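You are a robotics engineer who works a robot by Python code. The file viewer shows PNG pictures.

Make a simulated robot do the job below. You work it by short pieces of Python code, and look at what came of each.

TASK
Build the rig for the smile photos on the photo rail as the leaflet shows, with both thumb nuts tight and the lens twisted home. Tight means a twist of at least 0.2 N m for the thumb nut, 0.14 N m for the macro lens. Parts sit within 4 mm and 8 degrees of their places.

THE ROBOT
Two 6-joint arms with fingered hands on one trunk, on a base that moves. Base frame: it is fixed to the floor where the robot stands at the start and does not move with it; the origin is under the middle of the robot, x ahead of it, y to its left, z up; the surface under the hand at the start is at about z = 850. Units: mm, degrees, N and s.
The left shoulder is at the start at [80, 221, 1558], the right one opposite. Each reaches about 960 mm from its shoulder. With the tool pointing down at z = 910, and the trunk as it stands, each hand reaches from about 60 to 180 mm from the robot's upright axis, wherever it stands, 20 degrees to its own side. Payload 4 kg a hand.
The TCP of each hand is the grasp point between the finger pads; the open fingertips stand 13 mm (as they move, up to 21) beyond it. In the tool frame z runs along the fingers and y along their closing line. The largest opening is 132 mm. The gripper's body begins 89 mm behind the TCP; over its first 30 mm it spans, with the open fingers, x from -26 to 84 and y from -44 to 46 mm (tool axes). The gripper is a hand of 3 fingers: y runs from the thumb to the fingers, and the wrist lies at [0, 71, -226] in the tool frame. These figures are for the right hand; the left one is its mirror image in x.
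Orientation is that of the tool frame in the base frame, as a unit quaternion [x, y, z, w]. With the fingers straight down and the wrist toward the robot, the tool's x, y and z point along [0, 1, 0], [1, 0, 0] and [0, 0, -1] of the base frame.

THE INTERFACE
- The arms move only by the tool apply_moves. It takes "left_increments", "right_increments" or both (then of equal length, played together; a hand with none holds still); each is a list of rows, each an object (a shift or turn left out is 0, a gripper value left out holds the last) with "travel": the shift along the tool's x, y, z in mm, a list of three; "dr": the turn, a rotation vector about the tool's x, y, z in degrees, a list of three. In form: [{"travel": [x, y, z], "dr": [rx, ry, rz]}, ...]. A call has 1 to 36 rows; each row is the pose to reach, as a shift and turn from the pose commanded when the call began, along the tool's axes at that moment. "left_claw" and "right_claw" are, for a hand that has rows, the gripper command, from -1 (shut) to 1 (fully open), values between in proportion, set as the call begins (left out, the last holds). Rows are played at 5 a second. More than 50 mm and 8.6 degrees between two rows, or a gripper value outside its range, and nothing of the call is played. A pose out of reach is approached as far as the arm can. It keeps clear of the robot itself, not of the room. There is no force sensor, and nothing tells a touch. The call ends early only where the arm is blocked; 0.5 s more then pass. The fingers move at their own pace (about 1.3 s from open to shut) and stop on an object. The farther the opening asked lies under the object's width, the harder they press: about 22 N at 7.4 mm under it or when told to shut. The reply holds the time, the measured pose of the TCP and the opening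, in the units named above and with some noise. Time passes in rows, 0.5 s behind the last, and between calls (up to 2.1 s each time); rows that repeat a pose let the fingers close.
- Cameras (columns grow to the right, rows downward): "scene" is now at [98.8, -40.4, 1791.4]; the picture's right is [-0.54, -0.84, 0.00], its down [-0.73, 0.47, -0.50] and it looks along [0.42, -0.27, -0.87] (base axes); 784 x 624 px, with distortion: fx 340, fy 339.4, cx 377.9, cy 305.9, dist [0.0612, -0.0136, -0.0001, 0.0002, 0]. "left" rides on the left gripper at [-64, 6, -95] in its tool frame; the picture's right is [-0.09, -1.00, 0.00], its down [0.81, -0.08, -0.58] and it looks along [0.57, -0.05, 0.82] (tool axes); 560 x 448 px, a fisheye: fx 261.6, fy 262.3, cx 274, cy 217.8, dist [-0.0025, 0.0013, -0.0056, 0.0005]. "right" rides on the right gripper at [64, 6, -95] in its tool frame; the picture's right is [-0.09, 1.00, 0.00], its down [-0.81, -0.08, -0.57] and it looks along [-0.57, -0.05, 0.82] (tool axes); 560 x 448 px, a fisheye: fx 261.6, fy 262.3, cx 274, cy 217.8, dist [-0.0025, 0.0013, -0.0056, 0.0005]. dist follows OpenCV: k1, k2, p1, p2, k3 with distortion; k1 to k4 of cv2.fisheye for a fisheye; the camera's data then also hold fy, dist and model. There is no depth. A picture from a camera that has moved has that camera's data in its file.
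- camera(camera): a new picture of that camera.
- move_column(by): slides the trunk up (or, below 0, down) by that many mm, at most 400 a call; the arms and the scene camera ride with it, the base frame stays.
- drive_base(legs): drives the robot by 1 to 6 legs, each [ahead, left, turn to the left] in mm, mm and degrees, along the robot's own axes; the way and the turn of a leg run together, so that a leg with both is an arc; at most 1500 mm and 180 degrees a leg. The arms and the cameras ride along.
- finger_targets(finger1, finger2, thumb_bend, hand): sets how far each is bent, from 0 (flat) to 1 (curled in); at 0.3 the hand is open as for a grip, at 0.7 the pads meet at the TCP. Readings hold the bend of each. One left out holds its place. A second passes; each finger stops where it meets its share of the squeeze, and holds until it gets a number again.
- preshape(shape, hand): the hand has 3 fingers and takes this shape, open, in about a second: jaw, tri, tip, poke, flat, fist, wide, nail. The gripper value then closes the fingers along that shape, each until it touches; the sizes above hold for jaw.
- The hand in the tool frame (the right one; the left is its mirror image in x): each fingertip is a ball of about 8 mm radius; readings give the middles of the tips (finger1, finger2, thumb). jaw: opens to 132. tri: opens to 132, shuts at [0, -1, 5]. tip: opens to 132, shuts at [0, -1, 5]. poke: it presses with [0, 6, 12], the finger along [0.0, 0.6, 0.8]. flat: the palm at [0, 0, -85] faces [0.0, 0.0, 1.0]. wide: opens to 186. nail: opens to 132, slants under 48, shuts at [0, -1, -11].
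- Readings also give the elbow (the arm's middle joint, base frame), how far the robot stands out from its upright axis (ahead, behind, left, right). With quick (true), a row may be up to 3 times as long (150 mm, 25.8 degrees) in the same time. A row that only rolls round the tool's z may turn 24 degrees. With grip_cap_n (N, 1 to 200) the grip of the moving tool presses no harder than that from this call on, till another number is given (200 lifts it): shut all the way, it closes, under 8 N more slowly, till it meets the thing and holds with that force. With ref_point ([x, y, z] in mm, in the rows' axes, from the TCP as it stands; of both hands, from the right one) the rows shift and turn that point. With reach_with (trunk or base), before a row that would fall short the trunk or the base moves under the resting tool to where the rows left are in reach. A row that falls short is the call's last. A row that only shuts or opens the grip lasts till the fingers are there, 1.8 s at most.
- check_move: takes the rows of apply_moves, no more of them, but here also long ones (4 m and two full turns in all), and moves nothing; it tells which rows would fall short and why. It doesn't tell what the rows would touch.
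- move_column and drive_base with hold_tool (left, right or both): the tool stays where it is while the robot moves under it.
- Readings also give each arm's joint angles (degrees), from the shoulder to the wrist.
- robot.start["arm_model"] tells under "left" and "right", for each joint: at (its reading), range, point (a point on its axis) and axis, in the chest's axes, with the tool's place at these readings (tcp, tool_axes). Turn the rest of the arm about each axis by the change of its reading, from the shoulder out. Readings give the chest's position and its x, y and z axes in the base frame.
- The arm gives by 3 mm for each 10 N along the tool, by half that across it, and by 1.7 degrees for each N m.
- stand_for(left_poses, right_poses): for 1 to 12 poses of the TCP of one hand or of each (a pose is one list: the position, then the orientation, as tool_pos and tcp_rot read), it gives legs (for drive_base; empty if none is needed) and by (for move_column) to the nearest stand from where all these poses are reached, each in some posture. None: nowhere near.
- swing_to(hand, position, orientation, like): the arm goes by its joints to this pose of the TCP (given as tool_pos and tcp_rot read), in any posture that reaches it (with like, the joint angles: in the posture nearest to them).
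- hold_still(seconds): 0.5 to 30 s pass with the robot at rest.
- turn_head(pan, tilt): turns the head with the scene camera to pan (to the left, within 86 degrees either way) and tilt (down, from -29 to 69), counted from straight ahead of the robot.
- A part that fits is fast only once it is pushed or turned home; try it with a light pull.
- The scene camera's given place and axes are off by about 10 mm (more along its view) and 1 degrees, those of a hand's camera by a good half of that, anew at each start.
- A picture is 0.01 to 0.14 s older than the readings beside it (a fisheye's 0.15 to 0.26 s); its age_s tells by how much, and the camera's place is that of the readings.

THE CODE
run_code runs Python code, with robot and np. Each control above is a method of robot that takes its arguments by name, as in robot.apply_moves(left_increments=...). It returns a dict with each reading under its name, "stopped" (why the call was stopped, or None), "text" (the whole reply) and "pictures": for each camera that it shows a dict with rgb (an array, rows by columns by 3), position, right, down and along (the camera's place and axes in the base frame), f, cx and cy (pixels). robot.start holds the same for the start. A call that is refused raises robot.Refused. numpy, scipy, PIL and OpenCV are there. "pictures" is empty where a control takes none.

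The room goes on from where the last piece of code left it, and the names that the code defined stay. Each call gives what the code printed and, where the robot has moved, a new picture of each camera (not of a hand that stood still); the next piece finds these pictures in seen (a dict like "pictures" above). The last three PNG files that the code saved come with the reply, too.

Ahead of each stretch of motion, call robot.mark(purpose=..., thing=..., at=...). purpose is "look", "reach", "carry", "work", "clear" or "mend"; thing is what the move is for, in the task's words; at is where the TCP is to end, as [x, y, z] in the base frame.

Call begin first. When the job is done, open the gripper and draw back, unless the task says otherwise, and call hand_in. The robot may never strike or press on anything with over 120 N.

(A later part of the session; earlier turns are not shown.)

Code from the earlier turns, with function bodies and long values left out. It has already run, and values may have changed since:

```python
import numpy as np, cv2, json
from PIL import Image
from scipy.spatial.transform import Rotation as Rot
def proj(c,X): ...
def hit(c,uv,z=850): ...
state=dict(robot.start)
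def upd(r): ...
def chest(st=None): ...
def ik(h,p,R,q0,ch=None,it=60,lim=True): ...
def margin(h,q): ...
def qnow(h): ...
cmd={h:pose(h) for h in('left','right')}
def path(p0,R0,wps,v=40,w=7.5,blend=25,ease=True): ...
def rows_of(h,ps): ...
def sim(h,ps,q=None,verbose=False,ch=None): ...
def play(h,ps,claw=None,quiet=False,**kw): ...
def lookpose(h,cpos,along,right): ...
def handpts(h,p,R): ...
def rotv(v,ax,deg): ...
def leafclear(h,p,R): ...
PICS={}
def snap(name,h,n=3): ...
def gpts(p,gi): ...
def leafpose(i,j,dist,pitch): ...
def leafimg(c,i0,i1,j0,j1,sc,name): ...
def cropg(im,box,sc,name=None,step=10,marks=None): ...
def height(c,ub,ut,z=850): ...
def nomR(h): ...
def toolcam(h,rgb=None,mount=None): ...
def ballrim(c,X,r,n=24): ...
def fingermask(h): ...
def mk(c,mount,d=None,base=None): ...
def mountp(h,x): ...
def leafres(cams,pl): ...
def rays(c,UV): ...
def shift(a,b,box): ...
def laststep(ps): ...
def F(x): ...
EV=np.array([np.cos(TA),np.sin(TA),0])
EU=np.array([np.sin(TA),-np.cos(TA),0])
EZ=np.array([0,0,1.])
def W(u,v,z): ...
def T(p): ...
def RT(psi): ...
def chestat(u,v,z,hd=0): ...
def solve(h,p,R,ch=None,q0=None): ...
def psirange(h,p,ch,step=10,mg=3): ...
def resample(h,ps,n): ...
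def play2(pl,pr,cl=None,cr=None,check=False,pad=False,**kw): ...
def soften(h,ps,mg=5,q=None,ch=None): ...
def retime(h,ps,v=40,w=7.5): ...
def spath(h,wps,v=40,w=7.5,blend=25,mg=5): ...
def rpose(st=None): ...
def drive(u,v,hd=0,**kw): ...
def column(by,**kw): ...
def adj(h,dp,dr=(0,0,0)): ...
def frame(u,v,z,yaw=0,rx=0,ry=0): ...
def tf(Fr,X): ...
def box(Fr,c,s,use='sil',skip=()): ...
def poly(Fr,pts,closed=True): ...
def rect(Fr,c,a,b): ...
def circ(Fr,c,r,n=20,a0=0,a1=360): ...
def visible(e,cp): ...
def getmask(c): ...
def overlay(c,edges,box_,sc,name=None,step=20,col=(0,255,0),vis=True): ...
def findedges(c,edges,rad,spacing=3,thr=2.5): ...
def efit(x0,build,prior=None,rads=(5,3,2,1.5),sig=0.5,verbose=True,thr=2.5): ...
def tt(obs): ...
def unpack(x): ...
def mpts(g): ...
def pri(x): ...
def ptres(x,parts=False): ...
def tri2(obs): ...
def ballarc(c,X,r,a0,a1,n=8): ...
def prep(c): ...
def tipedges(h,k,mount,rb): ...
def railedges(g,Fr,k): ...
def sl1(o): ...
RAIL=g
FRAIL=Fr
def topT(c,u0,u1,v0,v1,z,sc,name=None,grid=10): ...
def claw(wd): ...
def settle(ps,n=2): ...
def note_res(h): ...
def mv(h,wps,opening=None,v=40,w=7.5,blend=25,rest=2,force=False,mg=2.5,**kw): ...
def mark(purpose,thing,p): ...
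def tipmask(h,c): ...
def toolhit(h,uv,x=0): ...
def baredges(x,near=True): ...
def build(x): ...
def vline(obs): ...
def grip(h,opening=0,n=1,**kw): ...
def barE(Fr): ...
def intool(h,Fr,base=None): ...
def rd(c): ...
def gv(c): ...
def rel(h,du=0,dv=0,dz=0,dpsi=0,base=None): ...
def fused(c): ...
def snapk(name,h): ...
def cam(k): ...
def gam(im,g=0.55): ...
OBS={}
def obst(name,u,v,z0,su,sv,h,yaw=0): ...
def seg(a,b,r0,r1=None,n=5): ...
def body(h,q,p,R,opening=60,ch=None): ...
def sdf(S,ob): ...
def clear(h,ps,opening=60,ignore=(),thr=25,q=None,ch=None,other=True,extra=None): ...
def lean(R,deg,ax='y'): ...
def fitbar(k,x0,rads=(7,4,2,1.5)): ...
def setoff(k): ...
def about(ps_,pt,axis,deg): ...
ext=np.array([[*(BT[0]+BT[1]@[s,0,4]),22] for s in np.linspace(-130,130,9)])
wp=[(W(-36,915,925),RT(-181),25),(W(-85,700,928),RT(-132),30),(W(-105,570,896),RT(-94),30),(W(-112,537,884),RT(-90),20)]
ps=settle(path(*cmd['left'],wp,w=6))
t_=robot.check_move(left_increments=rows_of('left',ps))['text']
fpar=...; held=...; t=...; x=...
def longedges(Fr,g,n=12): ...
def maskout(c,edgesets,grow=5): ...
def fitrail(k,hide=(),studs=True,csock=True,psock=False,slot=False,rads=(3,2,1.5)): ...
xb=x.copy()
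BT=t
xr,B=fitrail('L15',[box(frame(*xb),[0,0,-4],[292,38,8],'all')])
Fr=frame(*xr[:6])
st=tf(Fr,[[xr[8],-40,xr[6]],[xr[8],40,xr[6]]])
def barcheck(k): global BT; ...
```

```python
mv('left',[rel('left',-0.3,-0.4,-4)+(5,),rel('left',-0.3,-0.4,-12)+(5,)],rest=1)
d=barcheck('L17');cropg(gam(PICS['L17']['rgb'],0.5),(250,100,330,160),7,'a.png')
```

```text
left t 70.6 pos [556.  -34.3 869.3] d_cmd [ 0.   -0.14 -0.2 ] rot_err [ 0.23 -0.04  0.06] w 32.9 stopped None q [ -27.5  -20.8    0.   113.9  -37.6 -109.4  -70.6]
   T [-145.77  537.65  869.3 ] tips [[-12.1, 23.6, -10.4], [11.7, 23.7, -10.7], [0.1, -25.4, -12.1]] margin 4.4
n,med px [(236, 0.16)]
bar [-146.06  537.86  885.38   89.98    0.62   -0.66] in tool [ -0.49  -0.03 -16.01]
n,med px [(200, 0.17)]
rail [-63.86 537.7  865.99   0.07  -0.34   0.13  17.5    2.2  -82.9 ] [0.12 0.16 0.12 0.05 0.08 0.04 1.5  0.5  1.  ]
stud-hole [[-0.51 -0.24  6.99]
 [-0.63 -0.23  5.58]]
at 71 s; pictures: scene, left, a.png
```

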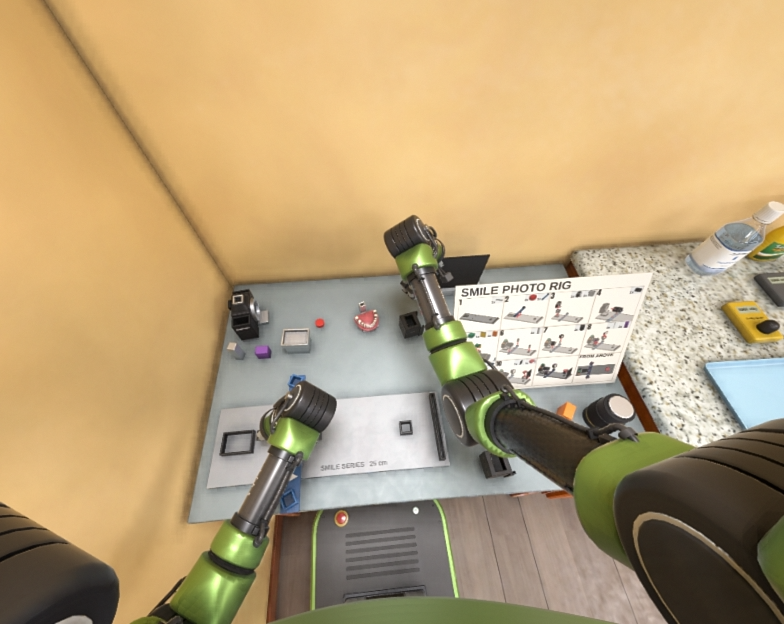

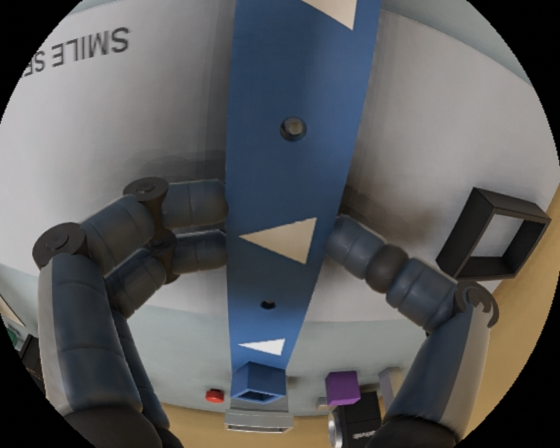

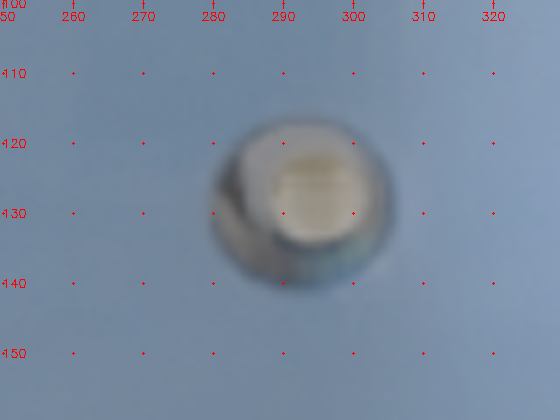

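```python
mv('left',[rel('left',-0.5,-0.2,-6.3)+(5,)],rest=0)
mark('clear','flash bar',W(-146,545,895))
grip('left',47,n=1)
mv('left',[rel('left',0,0,14)+(14,),(W(-144,560,905),RT(-100),25)],rest=2)
snapk('L18','left');xb,t=fitbar('L18',[-146.5,537.4,874,90.1,0,0])
xr,B=fitrail('L18',[box(frame(*xb),[0,0,-4],[292,38,8],'all')],studs=False)
```

```text
left t 71.5 pos [556.4 -33.3 862.7] d_cmd [ 0.43  0.33 -0.5 ] rot_err [ 0.21 -0.15  0.06] w 32.9 stopped None q [ -27.3  -20.8    0.   113.   -37.5 -108.6  -70.1]
   T [-146.85  537.7   862.7 ] tips [[-12.1, 23.6, -10.4], [11.7, 23.7, -10.7], [0.0, -25.1, -12.1]] margin 6.0
left t 72.7 pos [556.5 -33.3 862.2] d_cmd [ 0.53  0.33 -1.  ] rot_err [ 0.32 -0.17  0.06] w 47.8 stopped None q [ -27.4  -20.7    0.   112.8  -37.6 -108.6  -70.1]
   T [-146.88  537.8   862.2 ] tips [[-12.5, 31.8, -11.3], [12.2, 32.3, -10.5], [-0.5, -33.6, -12.3]]
left t 74.0 pos [575.5 -45.4 905.5] d_cmd [-1.11 -2.26  0.5 ] rot_err [0.03 0.11 0.21] w 47.5 stopped None q [ -27.   -19.3    0.   118.8  -40.4 -107.9  -83.5]
   T [-141.51  559.68  905.5 ] tips [[-12.5, 31.8, -11.3], [12.2, 32.3, -10.5], [-0.4, -32.8, -12.3]] margin 5.2
n,med px [(206, 0.12)]
bar [-147.06  538.66  875.3    89.71    0.62   -0.15] in tool [-22.06  -1.61  30.14]
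n,med px [(170, 0.11)]
rail [-65.29 537.73 866.68  -0.28   0.1    0.09  17.5    2.2  -82.9 ] [0.13 0.09 0.14 0.03 0.09 0.04 1.5  0.5  1.  ]
at 74 s; pictures: scene, left
```

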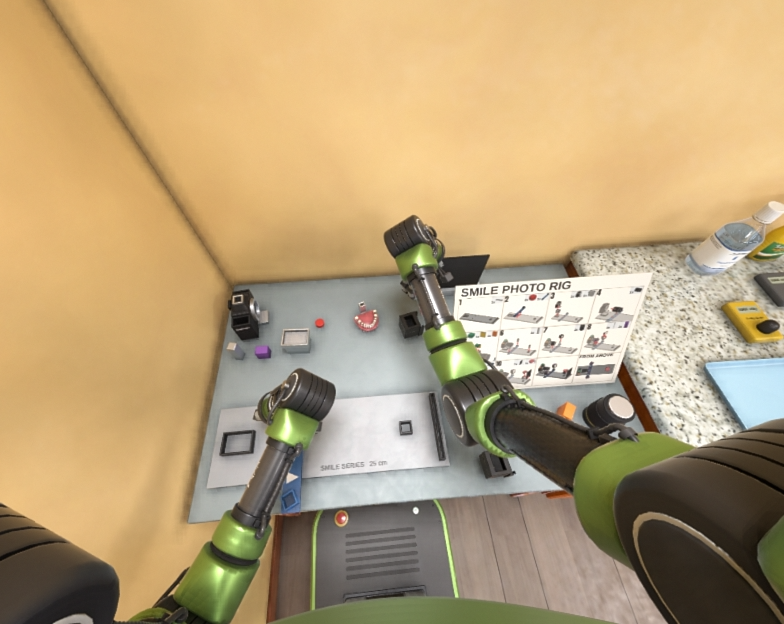

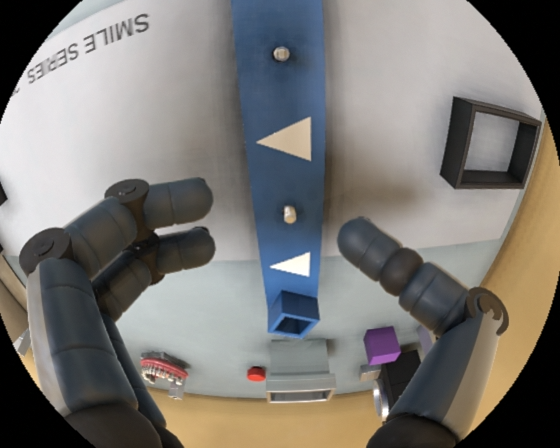

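```python
obst('bar',-146.6,537.4,866,38,292,8);obst('bsockN',-146.6,412.8,874,27,27,20,24.6);obst('bsockF',-146.6,662,874,27,27,20,-24.6)
def cyl(Fr,r,z0,z1,cp,n=20,top=True,bottom=True):
    """rim circle of the near end, side lines and visible half of the far rim"""
    l=Fr[1].T@(cp-Fr[0]);d=np.hypot(l[0],l[1]);a=np.degrees(np.arctan2(l[1],l[0]));E=[]
    if top:E+=circ(Fr,[0,0,z1],r,n)
    if d>r*1.05:
        b=np.degrees(np.arccos(r/d))
        if bottom:E+=circ(Fr,[0,0,z0],r,n//2,a-b,a+b)
        for s in(-1,1):
            t=np.radians(a+s*b);E+=poly(Fr,[[r*np.cos(t),r*np.sin(t),z0],[r*np.cos(t),r*np.sin(t),z1]],False)
    return E
ks_=['L2','L3','L5','L14'];cs=[cam(k) for k in ks_]
def build(x):return [(c,cyl(frame(x[0]+x[5+2*i],x[1]+x[6+2*i],x[2]),x[3],0,x[4],c['position'])) for i,c in enumerate(cs)]
x,sd=efit([-96,846,851.3,12,14]+[0]*8,build,lambda x:np.r_[(x[2]-851.3)/0.4,x[5:]/0.7],rads=(6,3,2,1.5));print(x,sd[:5]);NUT1=x[:5]
B=build(x);a=overlay(*B[1],(95,20,175,100),6);b=overlay(*B[3],(55,20,135,100),6)
c=cam('R9');print(T(hit(c,(256,128),865)))
x2,sd=efit([*T(hit(c,(256,128),865))[:2]],lambda y:[(c,cyl(frame(y[0],y[1],851.3),NUT1[3],0,NUT1[4],c['position']))]);print(x2);NUT2=x2
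Image.fromarray(np.hstack([a,b,overlay(c,cyl(frame(*x2,851.3),NUT1[3],0,NUT1[4],c['position']),(215,90,295,170),6)])).save('a.png')
for z in(1477,1530,1584):
    ch=chestat(33.7,237.5,z,0.5)
    for nm,p in(('near',(-146.6,497,888)),('far',(-146.6,577,888))):print(z,nm,'L',psirange('left',p,ch),'R',psirange('right',p,ch))
```

```text
n,med px [(37, 0.18), (66, 0.19), (77, 0.3), (84, 0.25)]
[-96.37 845.43 852.58  12.94  10.94  -0.09   2.92   1.03  -1.55  -0.38  -1.71  -0.55   0.34] [0.36 0.37 0.33 0.05 0.14]
[208.04 870.35 865.  ]
n,med px [(52, 0.11)]
[208.75 871.68]
1477 near L [[-180, -100], [70, 160]] R [[-180, -130], [-100, -10], [140, 170]]
1477 far L [[-180, -90], [80, 160]] R [[-180, -140], [-110, -10], [130, 170]]
1530 near L [[-180, -80], [60, 160]] R [[-180, -130], [-100, 10], [120, 170]]
1530 far L [[-180, -80], [60, 160]] R [[-180, -130], [-110, 10], [100, 170]]
1584 near L [[-180, -60], [40, 160]] R [[-180, -120], [-100, 170]]
1584 far L [[-180, -60], [40, 160]] R [[-180, -130], [-110, 50], [70, 170]]
at 74 s; pictures: a.png
```

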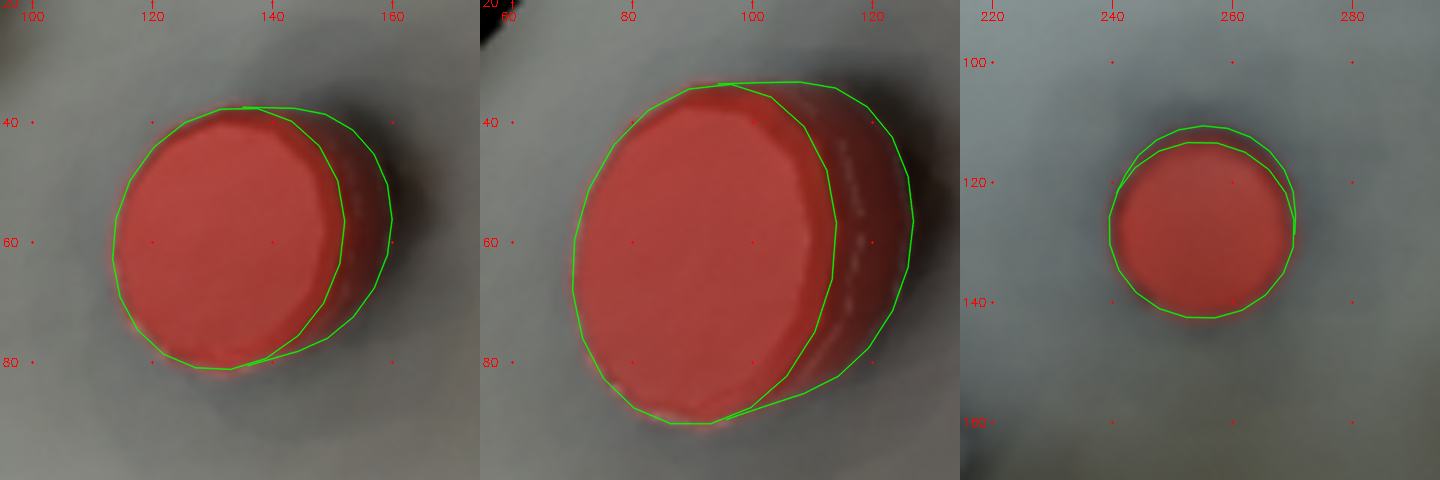

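```python
ZT=851.8
a=cropg(gam(PICS['R9']['rgb'],0.5),(300,30,440,160),5);b=cropg(gam(PICS['L2']['rgb'],0.5),(130,200,270,330),5)
Image.fromarray(np.hstack([a,b])).save('a.png')
topT(cam('R9'),120,620,740,1020,ZT,2.6,'b.png',20)
```

```text
at 74 s; pictures: a.png, b.png
```

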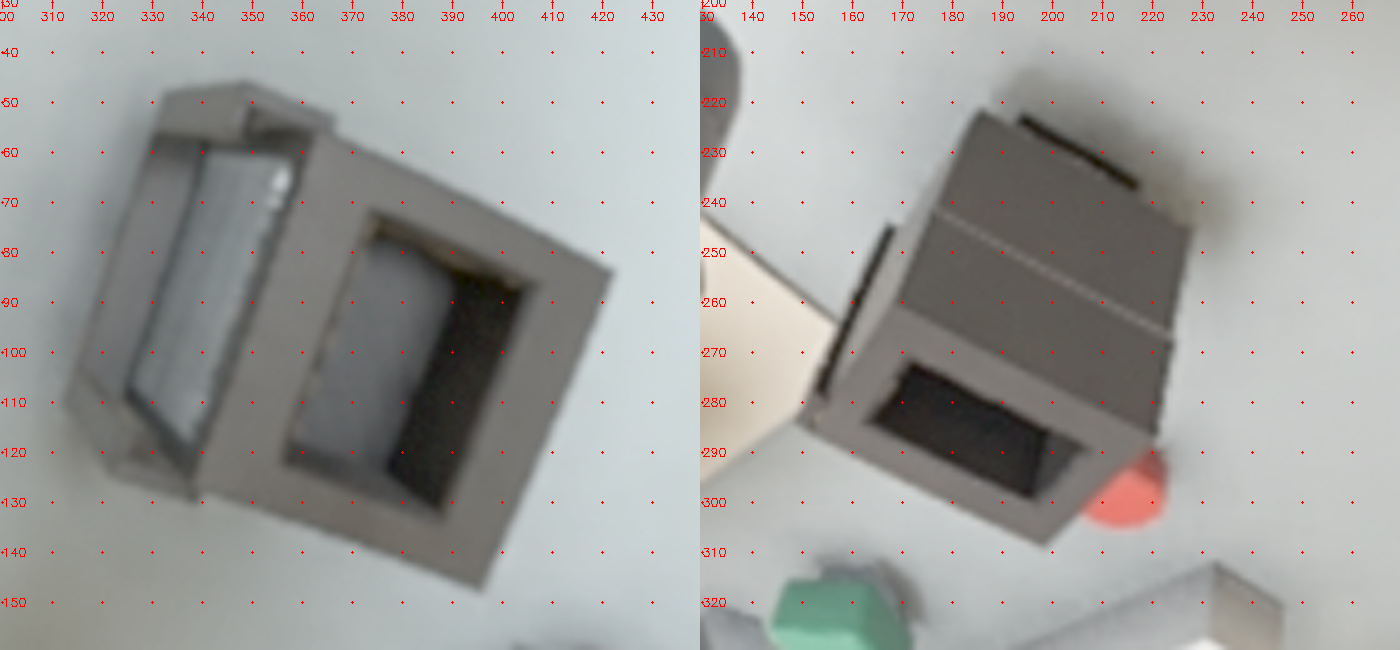

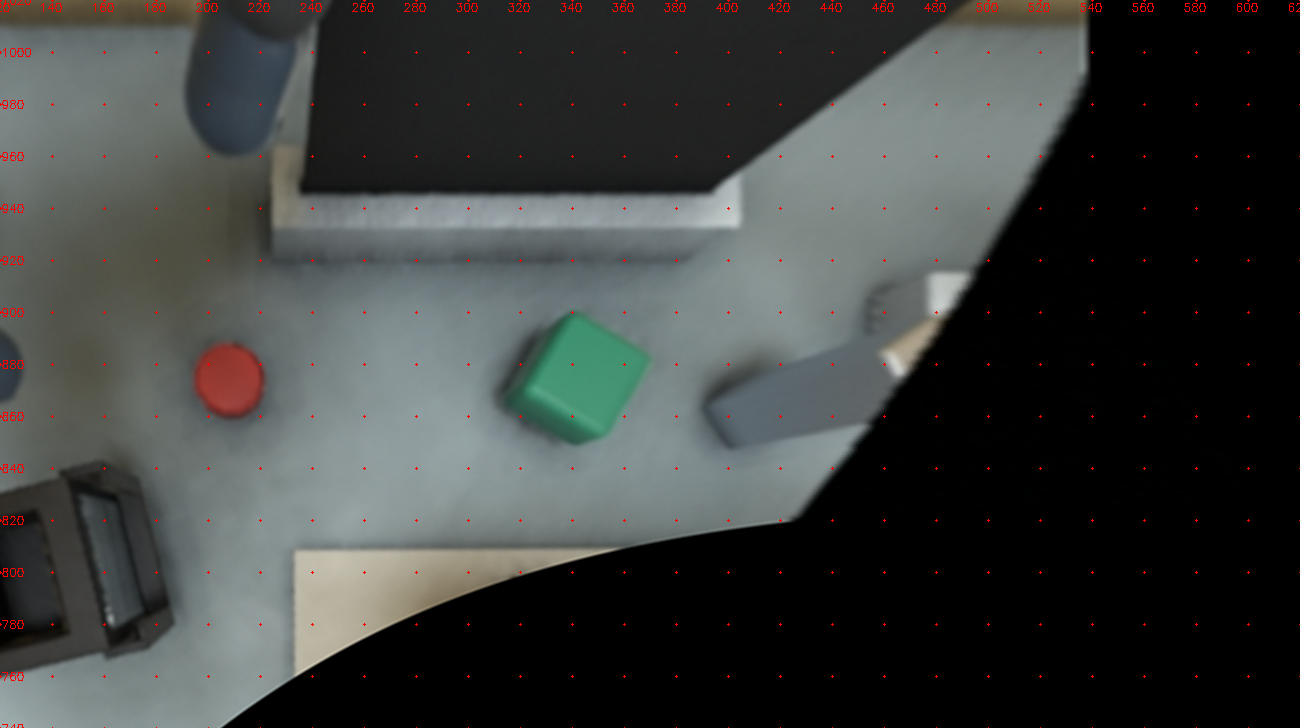

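```python
def tt(obs):
    X,res=tri2([(cam(k),np.array(uv,float)) for k,uv in obs]);return T(X).round(1),np.round(res,1).tolist()
print('flash top back-near',tt([('R9',(422.5,83.5)),('L2',(170,261))]),'back-far',tt([('R9',(396,148)),('L2',(221,287))]),'front-far',tt([('R9',(339.5,127.5)),('L2',(198.5,309))]))
print('pocket',tt([('R9',(407,86.5)),('L2',(171.5,271.5))]),tt([('R9',(388,134)),('L2',(207.5,289))]),tt([('R9',(356,122)),('L2',(196.5,299.5))]),tt([('R9',(374,71.5)),('L2',(162,284))]))
print('backdrop card',tt([('R9',(196,179)),('L2',(233,335))]),tt([('R9',(66,124)),('L2',(176,353))]),tt([('R9',(100,305)),('L2',(221,436))]))
print('green top',tt([('R9',(125,71)),('L2',(158,322))]))
```

```text
flash top back-near (array([139.5, 772.8, 921.5]), [[0.1, -0.2], [0.2, 0.1]]) back-far (array([128.1, 818.1, 921.5]), [[0.2, -1.2], [1.2, 0.7]]) front-far (array([169. , 828.4, 921.9]), [[0.2, -1.2], [1.6, 0.9]])
pocket (array([147.6, 781.3, 921.9]), [[0.2, -1.0], [1.1, 0.5]]) (array([139.4, 813.7, 921.6]), [[0.2, -1.5], [1.6, 0.9]]) (array([161.4, 819.7, 919.7]), [[0.2, -1.5], [1.9, 1.1]]) (array([170.3, 786.9, 920.4]), [[0.3, -1.2], [1.6, 0.7]])
backdrop card (array([234.8, 929.6, 879.6]), [[-0.0, 0.1], [-0.1, -0.1]]) (array([383.1, 936.5, 873.2]), [[0.0, -0.7], [1.0, 0.6]]) (array([ 252.9,  940. , 1014. ]), [[-0.1, 1.2], [-1.5, -2.5]])
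green top (array([336.8, 870.2, 861.2]), [[0.1, -1.9], [3.0, 1.4]])
at 74 s; pictures: none, as the robot has not moved
```

```python
obst('flash1',157,801,ZT,52,54,70,14);obst('backdrop',308,933,ZT,152,4,152);obst('bdholder',305,934,ZT,162,28,25);obst('green',333,871,ZT,36,36,30,-33);obst('post3',405,862,ZT,20,20,66,35)
obst('nut2',208.7,871.7,ZT,26,26,14);obst('nut1',-96.4,845.4,ZT,26,26,14)
def ok(h,ps,opening,ignore=(),lim=6,mg=2,**kw):
    m,e,o=clear(h,ps,opening,ignore,thr=kw.pop('thr',20),**kw);return m>=mg and e<1 and all(v[0]>=lim for v in o.values())
pr=settle(path(*cmd['right'],[(W(205,871,935),RT(100)),(W(208.7,870,897),RT(96),25)]))
pl=settle(path(*cmd['left'],[(W(-135,640,940),RT(-115)),(W(-100,800,945),RT(-108)),(W(-96,843,897),RT(-104),25)]))
a=ok('right',pr,44);b=ok('left',pl,(132,44));clear('right',[(W(208.7,871,864),RT(96))],44,q=sim('right',pr)[1][-1]);clear('left',[(W(-96,845,864),RT(-104))],44,q=sim('left',pl)[1][-1])
print(a,b)
```

```text
right rows 9 margin 20.0 err 0.0 near {('flash1', 'fin'): (12, 4)} qend [-12.  29.   0.  60. -40. -93. -84.]
left rows 13 margin 8.4 err 0.0 near {('riser', 'fin'): (8, 8), ('ljaw', 'fin'): (16, 10)} qend [-18.  25.   0.  66. -40. -93. -88.]
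right rows 1 margin 27.3 err 0.0 near {('backdrop', 'arm'): (22, 0), ('table', 'fin'): (0, 0), ('flash1', 'fin'): (11, 0), ('nut2', 'fin'): (8, 0)} qend [-11.  31.   0.  51. -40. -88. -80.]
left rows 1 margin 27.0 err 0.0 near {('table', 'fin'): (0, 0), ('ljaw', 'fin'): (5, 0), ('nut1', 'fin'): (7, 0)} qend [-18.  26.   0.  58. -40. -88. -84.]
True True
at 74 s; pictures: none, as the robot has not moved
```

```python
mark('reach','thumb nuts',W(208.7,871.7,864))
upd(robot.preshape(shape='jaw',hand='left'))
play2(pl,pr,claw(44),claw(44))
snapk('L19','left');snapk('R10','right')
def fitnut(k,x0,z=None,rads=(6,3,2,1.5)):
    c=cam(k);z=ZT if z is None else z
    x,sd=efit([x0[0],x0[1],z],lambda y:[(c,cyl(frame(*y),12.95,0,11.7,c['position']))],lambda y:(y[2:]-z)/0.7,rads=rads)
    print('nut',x,sd,'in tool',intool(c['h'],frame(*x),c['base'])[0]);return x
n1=fitnut('L19',NUT1);n2=fitnut('R10',NUT2)
ims=[overlay(cam(k),cyl(frame(*n),12.95,0,11.7,cam(k)['position']),(200,100,370,270),3.5) for k,n in(('L19',n1),('R10',n2))];Image.fromarray(np.hstack(ims)).save('a.png')
print(setoff('L19'),setoff('R10'),state['left_fingertips'],state['right_fingertips'])
```

```text
left t 77.7 pos [ 831.9 -179.1  894.9] d_cmd [ 2.62  0.24 -2.1 ] rot_err [ 0.22 -0.06 -0.18] w 43.9 stopped None q [-17.8  24.3   0.   67.2 -40.2 -93.  -88.5]
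right t 77.7 pos [ 755.6 -477.5  895.2] d_cmd [-1.56 -0.88 -1.8 ] rot_err [-0.11  0.01  0.07] w 43.8 stopped None q [-11.6  27.8   0.   61.6 -39.8 -93.5 -84.8]
n,med px [(70, 0.42)]
nut [-96.26 849.02 851.08] [0.07 0.2  0.39] in tool [ 3.81  0.31 44.24]
n,med px [(63, 0.43)]
nut [208.11 870.63 851.79] [0.07 0.23 0.43] in tool [-1.61  1.43 43.42]
[-2.71 -0.56  1.67] [1.1  0.67 1.79] [[-11.5, 29.8, 5.3], [11.7, 29.8, 4.7], [-0.2, -31.0, 3.6]] [[12.2, 30.3, 4.8], [-11.7, 30.1, 4.9], [-0.9, -31.7, 3.7]]
at 78 s; pictures: scene, right, left, a.png
```

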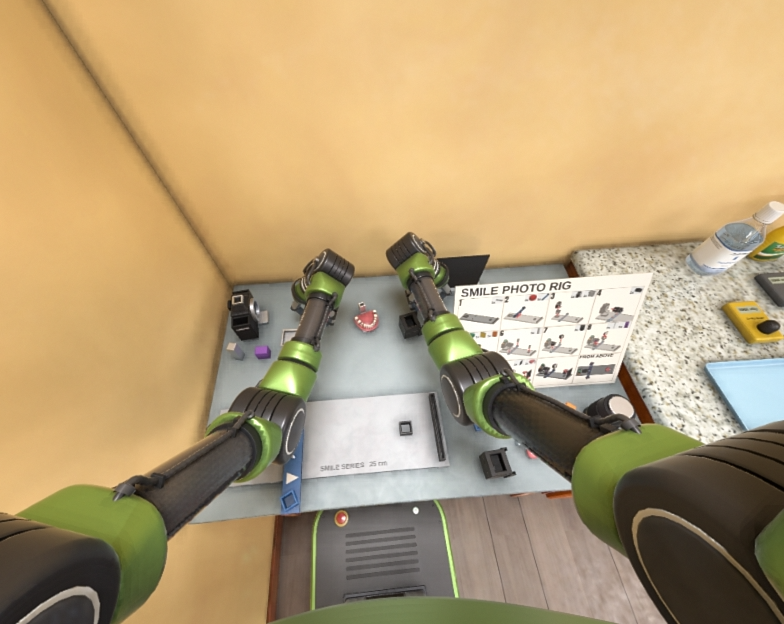

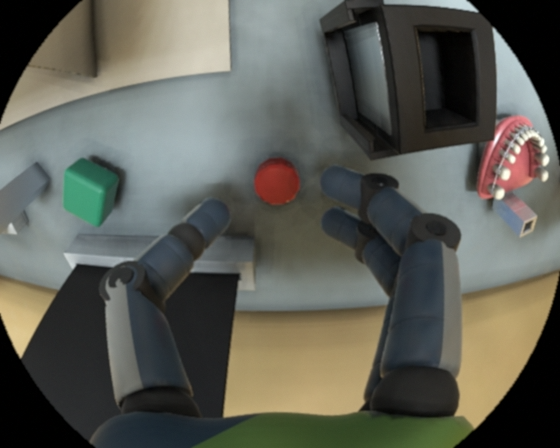

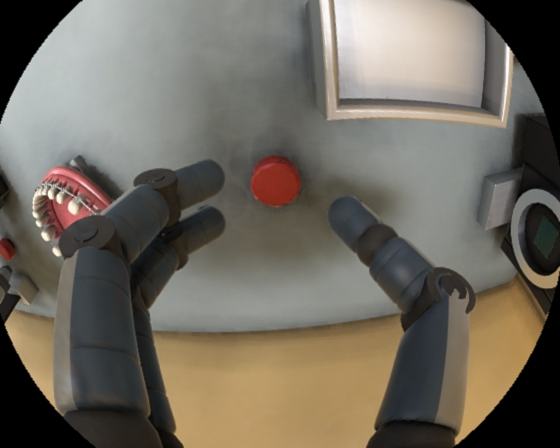

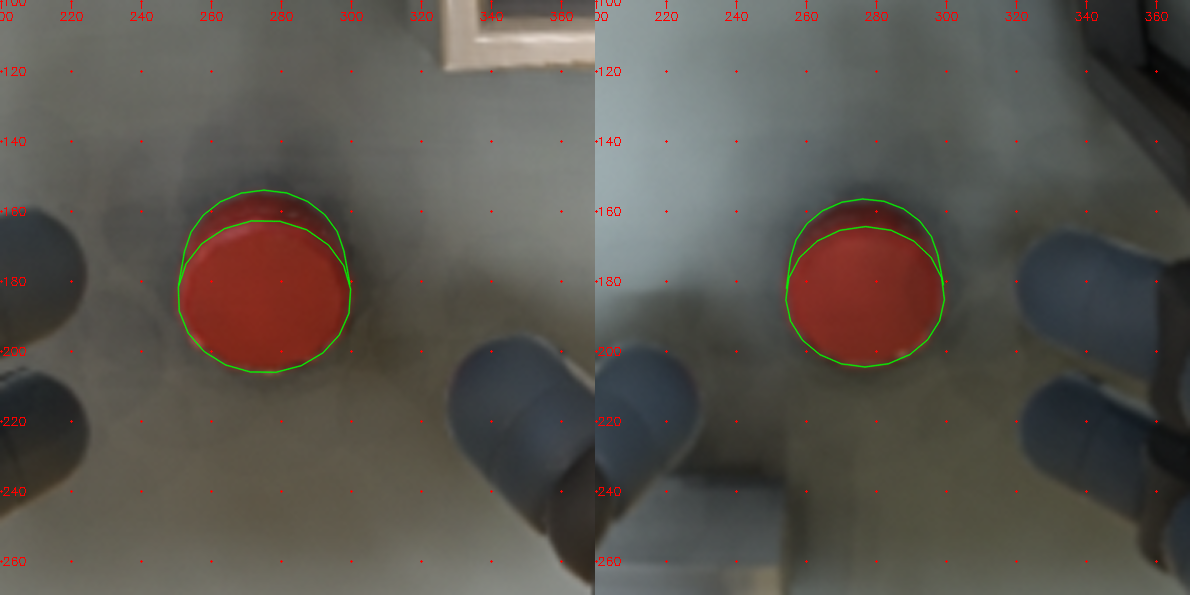

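```python
def tmove(h,d,base=None):
    p,R=base or cmd[h];return (p+R@np.array(d,float),R)
pl=path(*cmd['left'],[tmove('left',[3.8,-1.7,16])+(16,),tmove('left',[3.8,-1.7,32.0])+(10,)])
pr=path(*cmd['right'],[tmove('right',[-1.6,-0.6,16])+(16,),tmove('right',[-1.6,-0.6,31.4])+(10,)])
play2(pl,pr);print(state['left_fingertips'],state['right_fingertips'])
play2([cmd['left']]*6,[cmd['right']]*6,-1,-1,grip_cap_n=10);print(state['left_fingertips'],state['right_fingertips'])
snapk('L20','left');snapk('R11','right')
n1=fitnut('L20',n1);n2=fitnut('R11',n2)
ims=[overlay(cam(k),cyl(frame(*n),12.95,0,11.7,cam(k)['position']),(200,120,370,290),3.5) for k,n in(('L20',n1),('R11',n2))];Image.fromarray(gam(np.hstack(ims),0.7)).save('a.png')
```

```text
left t 79.2 pos [ 833.9 -179.1  865.5] d_cmd [0.51 0.87 0.5 ] rot_err [ 0.11 -0.03 -0.18] w 43.9 stopped None q [-17.7  25.4   0.   60.2 -40.1 -88.4 -84.8]
right t 79.2 pos [ 758.  -478.2  865.3] d_cmd [-0.59 -0.65 -0.3 ] rot_err [-0.1   0.13  0.07] w 43.8 stopped None q [-11.6  29.2   0.   54.1 -39.7 -88.8 -80.9]
[[-11.5, 29.8, 5.3], [11.7, 29.8, 4.7], [-0.2, -31.0, 3.6]] [[12.2, 30.3, 4.8], [-11.7, 30.1, 4.9], [-0.9, -31.7, 3.7]]
left t 82.0 pos [ 833.9 -178.9  865.3] d_cmd [0.51 1.07 0.3 ] rot_err [ 0.22 -0.06 -0.18] w 18.6 stopped None q [-17.7  25.4   0.   60.1 -40.2 -88.4 -84.7]
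right t 82.0 pos [ 758.3 -478.3  865.3] d_cmd [-0.29 -0.75 -0.3 ] rot_err [-0.1   0.13  0.07] w 17.9 stopped None q [-11.6  29.2   0.   54.1 -39.7 -88.8 -80.9]
[[-11.6, 17.2, 4.6], [11.5, 17.3, 5.4], [-0.3, -15.6, 3.3]] [[11.2, 15.2, 4.5], [-12.3, 14.8, 5.5], [0.5, -18.2, 2.8]]
n,med px [(40, 0.22)]
nut [-95.01 849.59 851.5 ] [0.11 0.3  0.39] in tool [ 3.38  2.55 13.  ]
n,med px [(28, 0.25)]
nut [208.53 873.77 852.34] [0.18 0.36 0.49] in tool [-2.77  0.51 12.83]
at 82 s; pictures: scene, right, left, a.png
```

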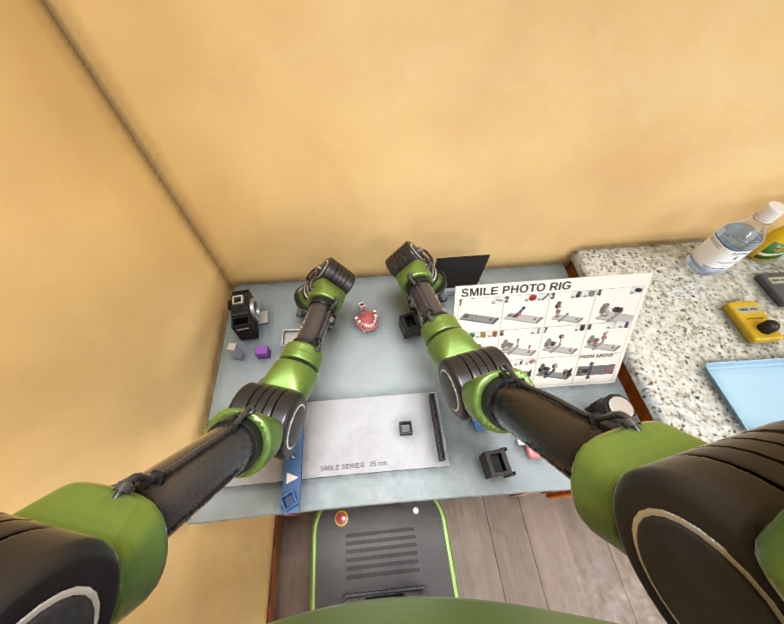

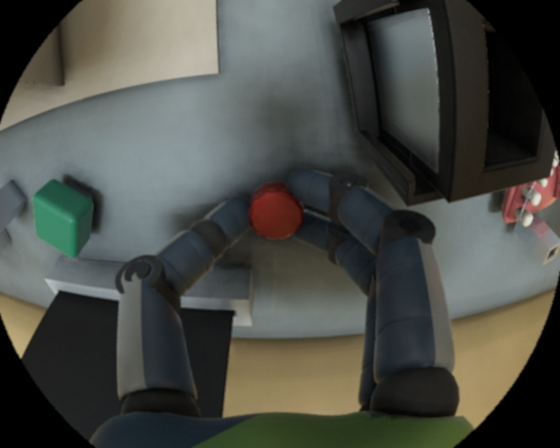

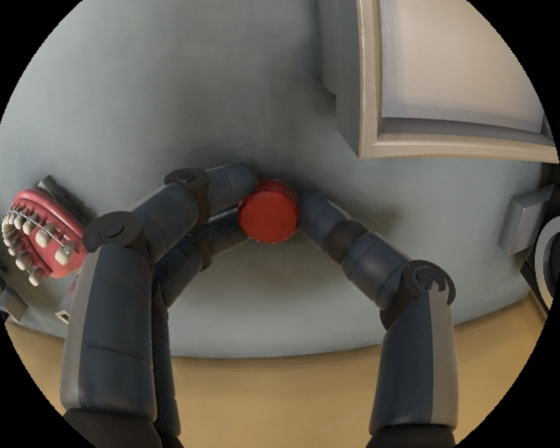

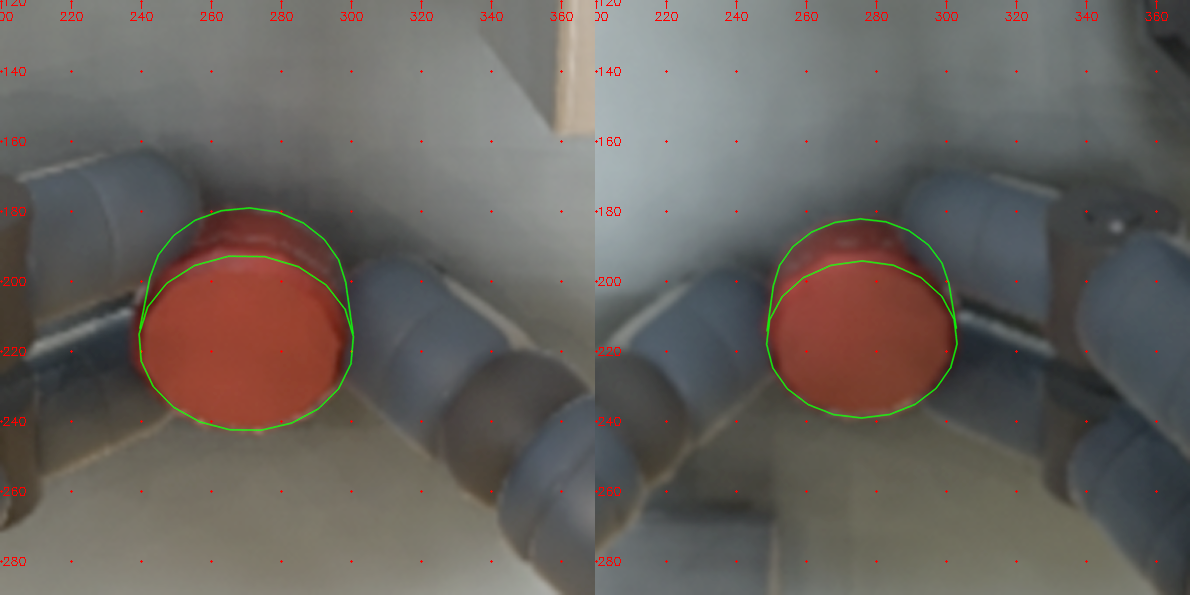

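```python
def nutsil(Fr,r,z,cp,half=100):
    l=Fr[1].T@(cp-Fr[0]);a=np.degrees(np.arctan2(l[1],l[0]));return circ(Fr,[0,0,z],r,14,a+180-half,a+180+half)
ks_=['L2','L3','L5','L14','L19'];cs=[cam(k) for k in ks_]
def build(x):return [(c,nutsil(frame(x[0]+x[4+2*i],x[1]+x[5+2*i],x[2]),x[3],0,c['position'])) for i,c in enumerate(cs)]
x,sd=efit([-96,847,865,12.6]+[0]*10,build,lambda x:x[4:]/0.7,rads=(5,3,2,1.5));print(x,sd[:4])
for k in('L20','R11'):
    c=cam(k);p,R=c['base']
    for r_ in(12,12.5,13):
        y,sd=efit([*T(p)[:2],865],lambda y:[(c,nutsil(frame(*y),r_,0,c['position'],95))],rads=(5,3,2,1.5),verbose=False);print(k,r_,y,intool(c['h'],frame(*y),c['base'])[0])
a=cropg(gam(PICS['L13']['rgb'],0.5),(15,35,95,120),7);b=cropg(gam(PICS['R0']['rgb'],0.5),(490,80,545,135),7*85/55);Image.fromarray(np.hstack([a,b[:a.shape[0]]])).save('a.png')
```

```text
n,med px [(14, 0.09), (28, 0.12), (28, 0.1), (28, 0.12), (28, 0.23)]
[-96.1  846.49 865.93  12.78   0.78   0.04   0.8   -1.06  -0.46  -0.87  -0.64   1.43  -0.49   0.46] [0.32 0.33 0.49 0.08]
L20 12 [-95.75 846.05 868.26] [-0.23  2.65 -3.76]
L20 12.5 [-95.57 844.23 869.81] [-1.95  3.28 -5.32]
L20 13 [-95.18 846.63 866.41] [ 0.48  3.08 -1.92]
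R11 12 [208.54 874.08 865.06] [-3.07  0.45  0.11]
R11 12.5 [208.51 877.11 860.81] [-6.1   0.17  4.36]
R11 13 [208.46 880.03 856.69] [-9.01 -0.08  8.47]
at 82 s; pictures: a.png
```

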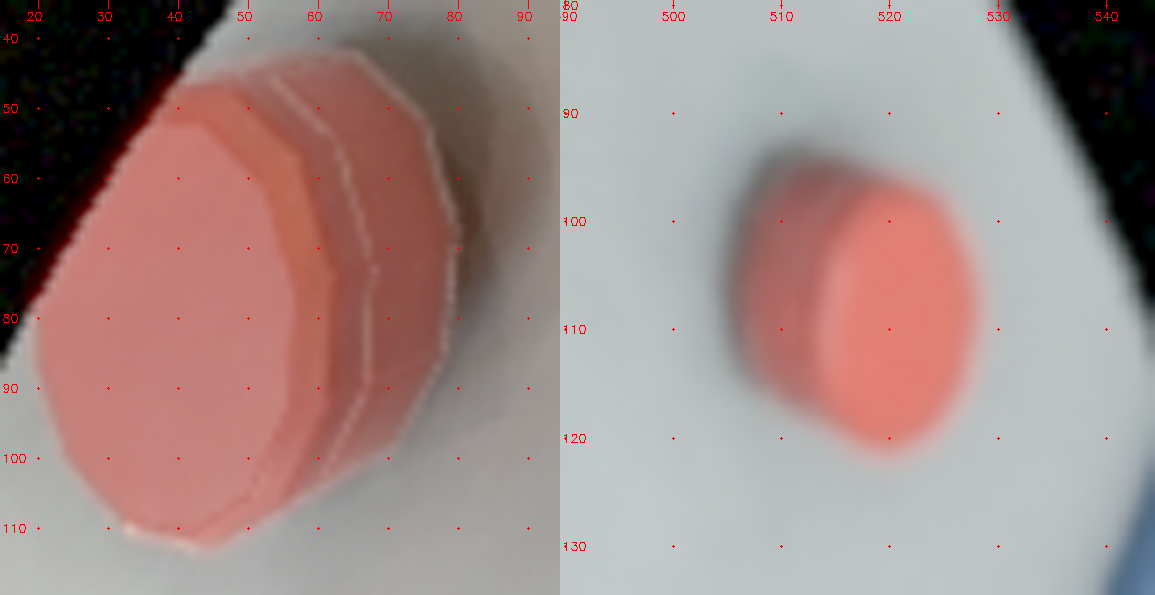

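```python
mark('carry','thumb nuts',W(-146.6,497,900))
column(106)
print(state['left_gripper_width'],state['right_gripper_width'])
wp=[(W(150,830,968),RT(105)),(W(60,690,960),RT(140)),(W(-90,520,925),RT(205)),(W(-128,503,903),RT(220),25)]
ps=settle(path(*cmd['right'],wp));print(ok('right',ps,26))
# the turning stroke at the near stud
st=[(W(-146.6,497,890),RT(a)) for a in np.arange(220,-100,-10.)];(m,e),qs=sim('right',st,sim('right',ps)[1][-1]);print(m,e,[round(margin('right',q)) for q in qs]);clear('right',st,26,q=qs[0])
```

```text
left t 84.0 pos [ 835.1 -178.6  970.8] d_cmd [ 1.71  1.37 -0.2 ] rot_err [ 0.22 -0.06 -0.18] w 17.0 stopped None q [-17.7  25.3   0.   60.2 -40.2 -88.4 -84.7]
right t 84.0 pos [ 757.6 -477.6  969. ] d_cmd [-0.99 -0.05 -2.6 ] rot_err [-0.1   0.13  0.07] w 17.9 stopped None q [-11.6  29.2   0.   54.1 -39.7 -88.8 -80.8]
chest [219.2, -111.9, 1582.4] [-837.0, 3.0]
17.0 17.9
right rows 21 margin 25.1 err 0.0 near {('other', 'arm'): (-16, 2), ('bar', 'fin'): (16, 18)} qend [ -69.   -2.    0.   85.  -24.  -50. -141.]
False
3.9 0.0 [35, 35, 34, 33, 32, 32, 31, 25, 20, 16, 12, 9, 7, 5, 4, 4, 4, 5, 6, 8, 10, 13, 17, 22, 27, 32, 38, 44, 50, 49, 45, 32]
right rows 32 margin 3.9 err 0.0 near {('rail', 'fin'): (11, 31), ('bar', 'fin'): (3, 0), ('bsockN', 'fin'): (19, 5), ('other', 'arm'): (-2, 16)} qend [-61.   1.   0.  80.  24. -47. 140.]
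at 84 s; pictures: scene, right, left
```

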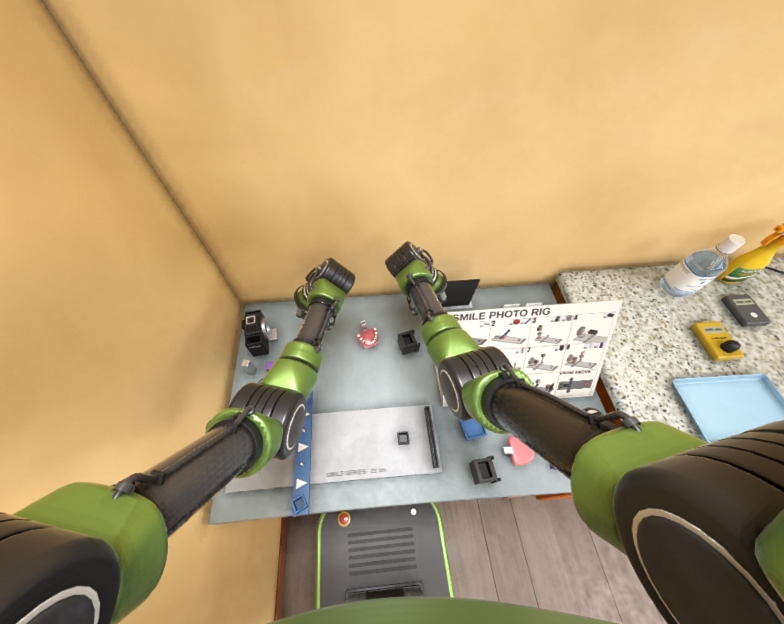

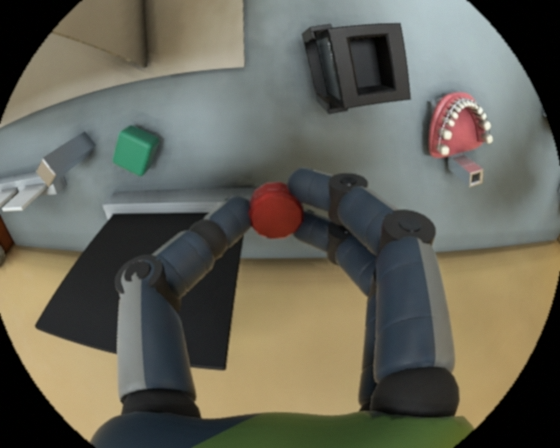

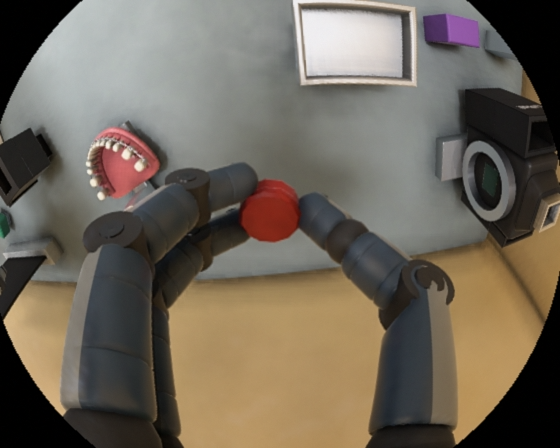

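```python
snapk('R12','right');snapk('L21','left');snapk('S7','scene')
def armgap(ql,pl_,qs_,ps_):
    A=np.vstack(body('left',ql,*pl_,26));return min((np.linalg.norm(S[:,None,:3]-A[None,:,:3],axis=2)-S[:,None,3]-A[None,:,3]).min() for S in [np.vstack(body('right',q,*p,26)) for q,p in zip(qs_[::2],ps_[::2])])
stF=[(W(-146.6,577,890),RT(a)) for a in np.arange(220,-110,-10.)];(m,e),qsF=sim('right',stF,qs[0]);print('far stroke',m,e)
for p,psi in[((-150,860,1040),-120),((-180,880,1060),-130),((-200,850,1100),-140),((-220,800,1150),-150),((-130,880,1060),-120)]:
    Pp=(W(*p),RT(psi));q,e=ik('left',*Pp,qnow('left'));print(p,psi,round(e,1),round(margin('left',q)),round(armgap(q,Pp,qs,st)),round(armgap(q,Pp,qsF,stF)),min(sdf(S,OBS['wallL']).min() for S in body('left',q,*Pp,26)).round())
```

```text
far stroke 14.2 0.0
(-150, 860, 1040) -120 0.0 30 -6 -32 131.0
(-180, 880, 1060) -130 0.0 36 4 -22 120.0
(-200, 850, 1100) -140 0.0 33 -8 -12 109.0
(-220, 800, 1150) -150 0.0 17 -13 4 82.0
(-130, 880, 1060) -120 0.0 28 7 -35 131.0
at 84 s; pictures: none, as the robot has not moved
```

```python
print(psirange('left',(-146.6,577,895),chest(),step=4))
wp=[(W(-115,740,945),RT(-92)),(W(-138,620,915),RT(-70)),(W(-141,594,904),RT(-64),20)]
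ps=settle(path(*cmd['left'],wp));good=ok('left',ps,26,mg=2)
if good:
    play('left',ps);snapk('L22','left')
    xb,t=fitbar('L22',[-146.6,537.5,874.3,90,0,0]);c=cam('L22')
    overlay(c,barE(frame(*xb))+sum([circ(frame(*xb),[s*40,0,9.5],2.15,8) for s in(-1,1)],[]),(160,0,400,300),4,'a.png')
```

```text
[[-180, -60], [44, 164]]
left rows 11 margin 3.3 err 0.0 near {('bsockF', 'fin'): (16, 6), ('bar', 'fin'): (17, 8)} qend [ -20.   -7.    0.   90.  -29. -112.  -49.]
left t 86.2 pos [608.7 -55.2 901.4] d_cmd [ 0.85  1.69 -2.6 ] rot_err [ 0.11  0.01 -0.3 ] w 17.0 stopped None q [ -20.    -7.4    0.    90.5  -29.3 -111.2  -48.5]
n,med px [(133, 0.11)]
bar [-147.56  537.29  873.04   89.99   -0.29    0.05] in tool [-49.03 -28.55  28.77]
at 86 s; pictures: scene, left, a.png
```

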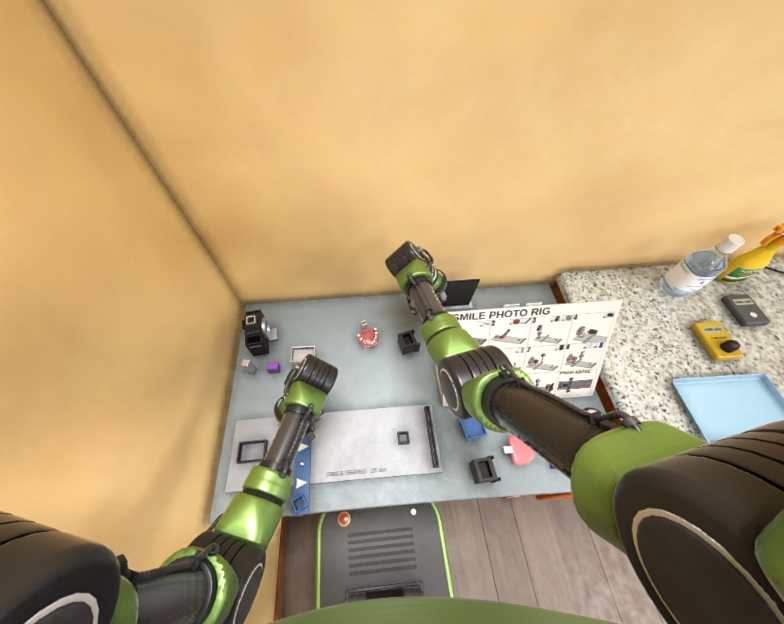

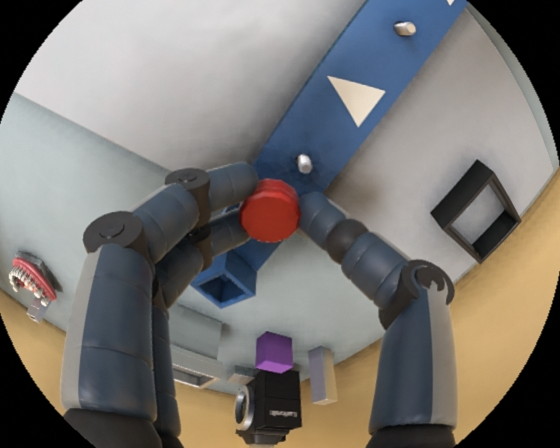

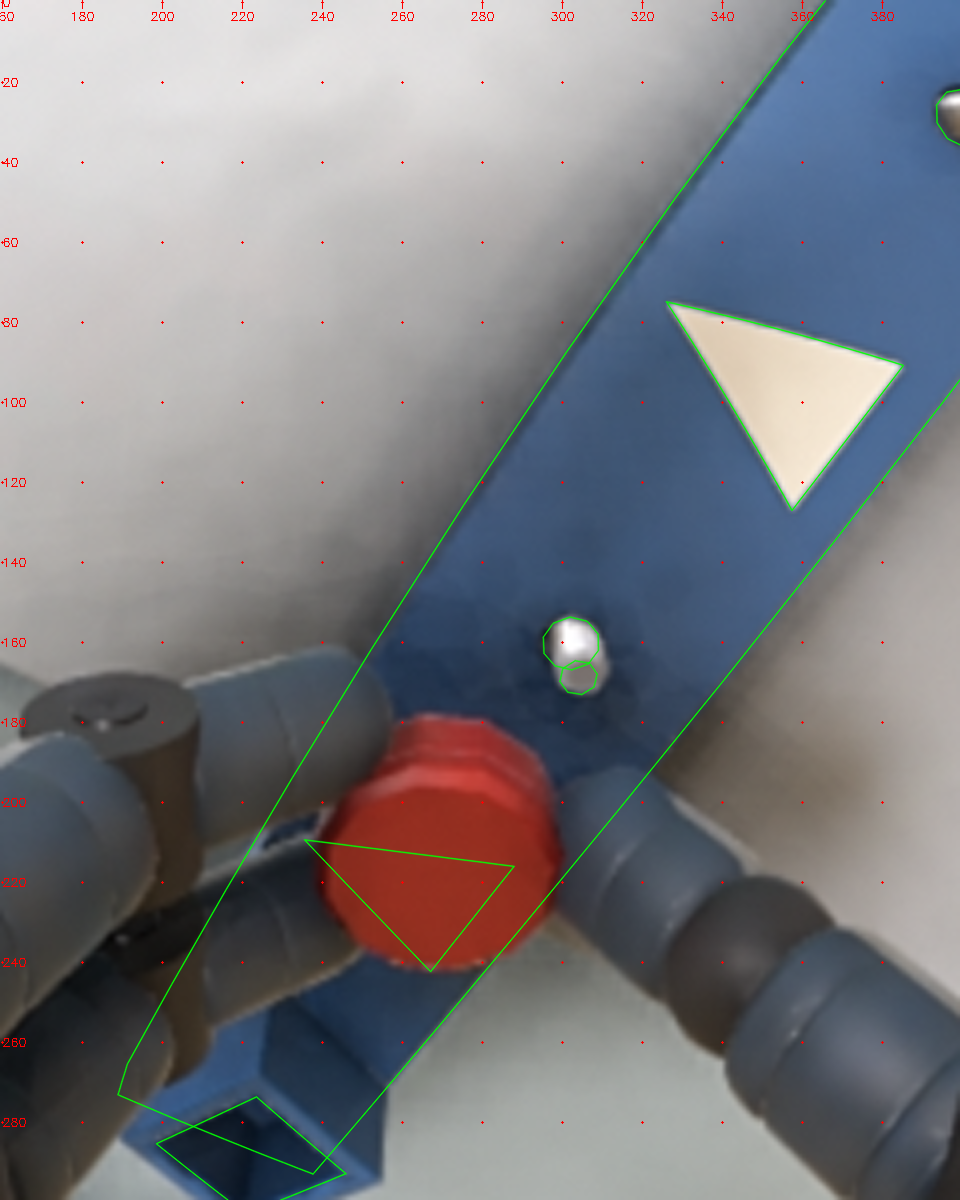

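```python
c=cam('L22');p,R=c['base'];stud=hit(c,(304.6,168.3),xb[2]+9.5);NL=np.array([0.4,2.8,13.0])
print(T(stud),T(tf(frame(*xb),[40,0,9.5])),'nut bottom',T(p+R@NL))
STUDB=frame(*xb)[1].T@(stud-frame(*xb)[0]);print(STUDB)
d=stud-(p+R@NL);print(T(d))
def nutcheck(k,h,xb0,sb,Nt):
    snapk(k,h);c=cam(k);p,R=c['base']
    Fn=(p+R@Nt,frame(0,0,0)[1]);c2=maskout(c,[circ(Fn,[0,0,4],13)+circ(Fn,[0,0,15],13)],3)
    x,sd=efit(xb0,lambda x:[(c2,barE(frame(*x)))],lambda x:(x[4:]-0)/0.3,rads=(5,3,2,1.5),verbose=False)
    s=tf(frame(*x),[sb[0],sb[1],0]);nb=p+R@Nt;print(k,'bar',x,'nut-stud uv',T(nb-s)[:2],'nut bottom over bar (if unslipped)',round(T(nb-s)[2],2));return x,T(nb-s)
dd=T(d)
mv('left',[rel('left',dd[0],dd[1],dd[2]+3)+(12,)],rest=2)
xb,e=nutcheck('L23','left',xb,STUDB,NL)
```

```text
[-147.59  576.91  882.54] [-147.6  577.3  882.5] nut bottom [-140.88  595.45  888.79]
[39.61 -0.02  9.53]
[ -6.71 -18.54  -6.26]
left t 87.5 pos [591.1 -43.7 899.1] d_cmd [-1.34  0.89 -1.64] rot_err [ 0.11  0.01 -0.3 ] w 17.0 stopped None q [ -20.2  -10.4    0.    92.7  -29.1 -110.6  -48.1]
   T [-148.12  573.91  899.1 ] tips [[-11.8, 16.1, 4.9], [11.5, 17.3, 5.4], [-1.0, -16.8, 3.9]] margin 3.5
L23 bar [-147.07  537.35  873.97   90.06   -0.1     0.13] nut-stud uv [ 0.53 -1.44] nut bottom over bar (if unslipped) 12.33
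at 88 s; pictures: scene, left
```

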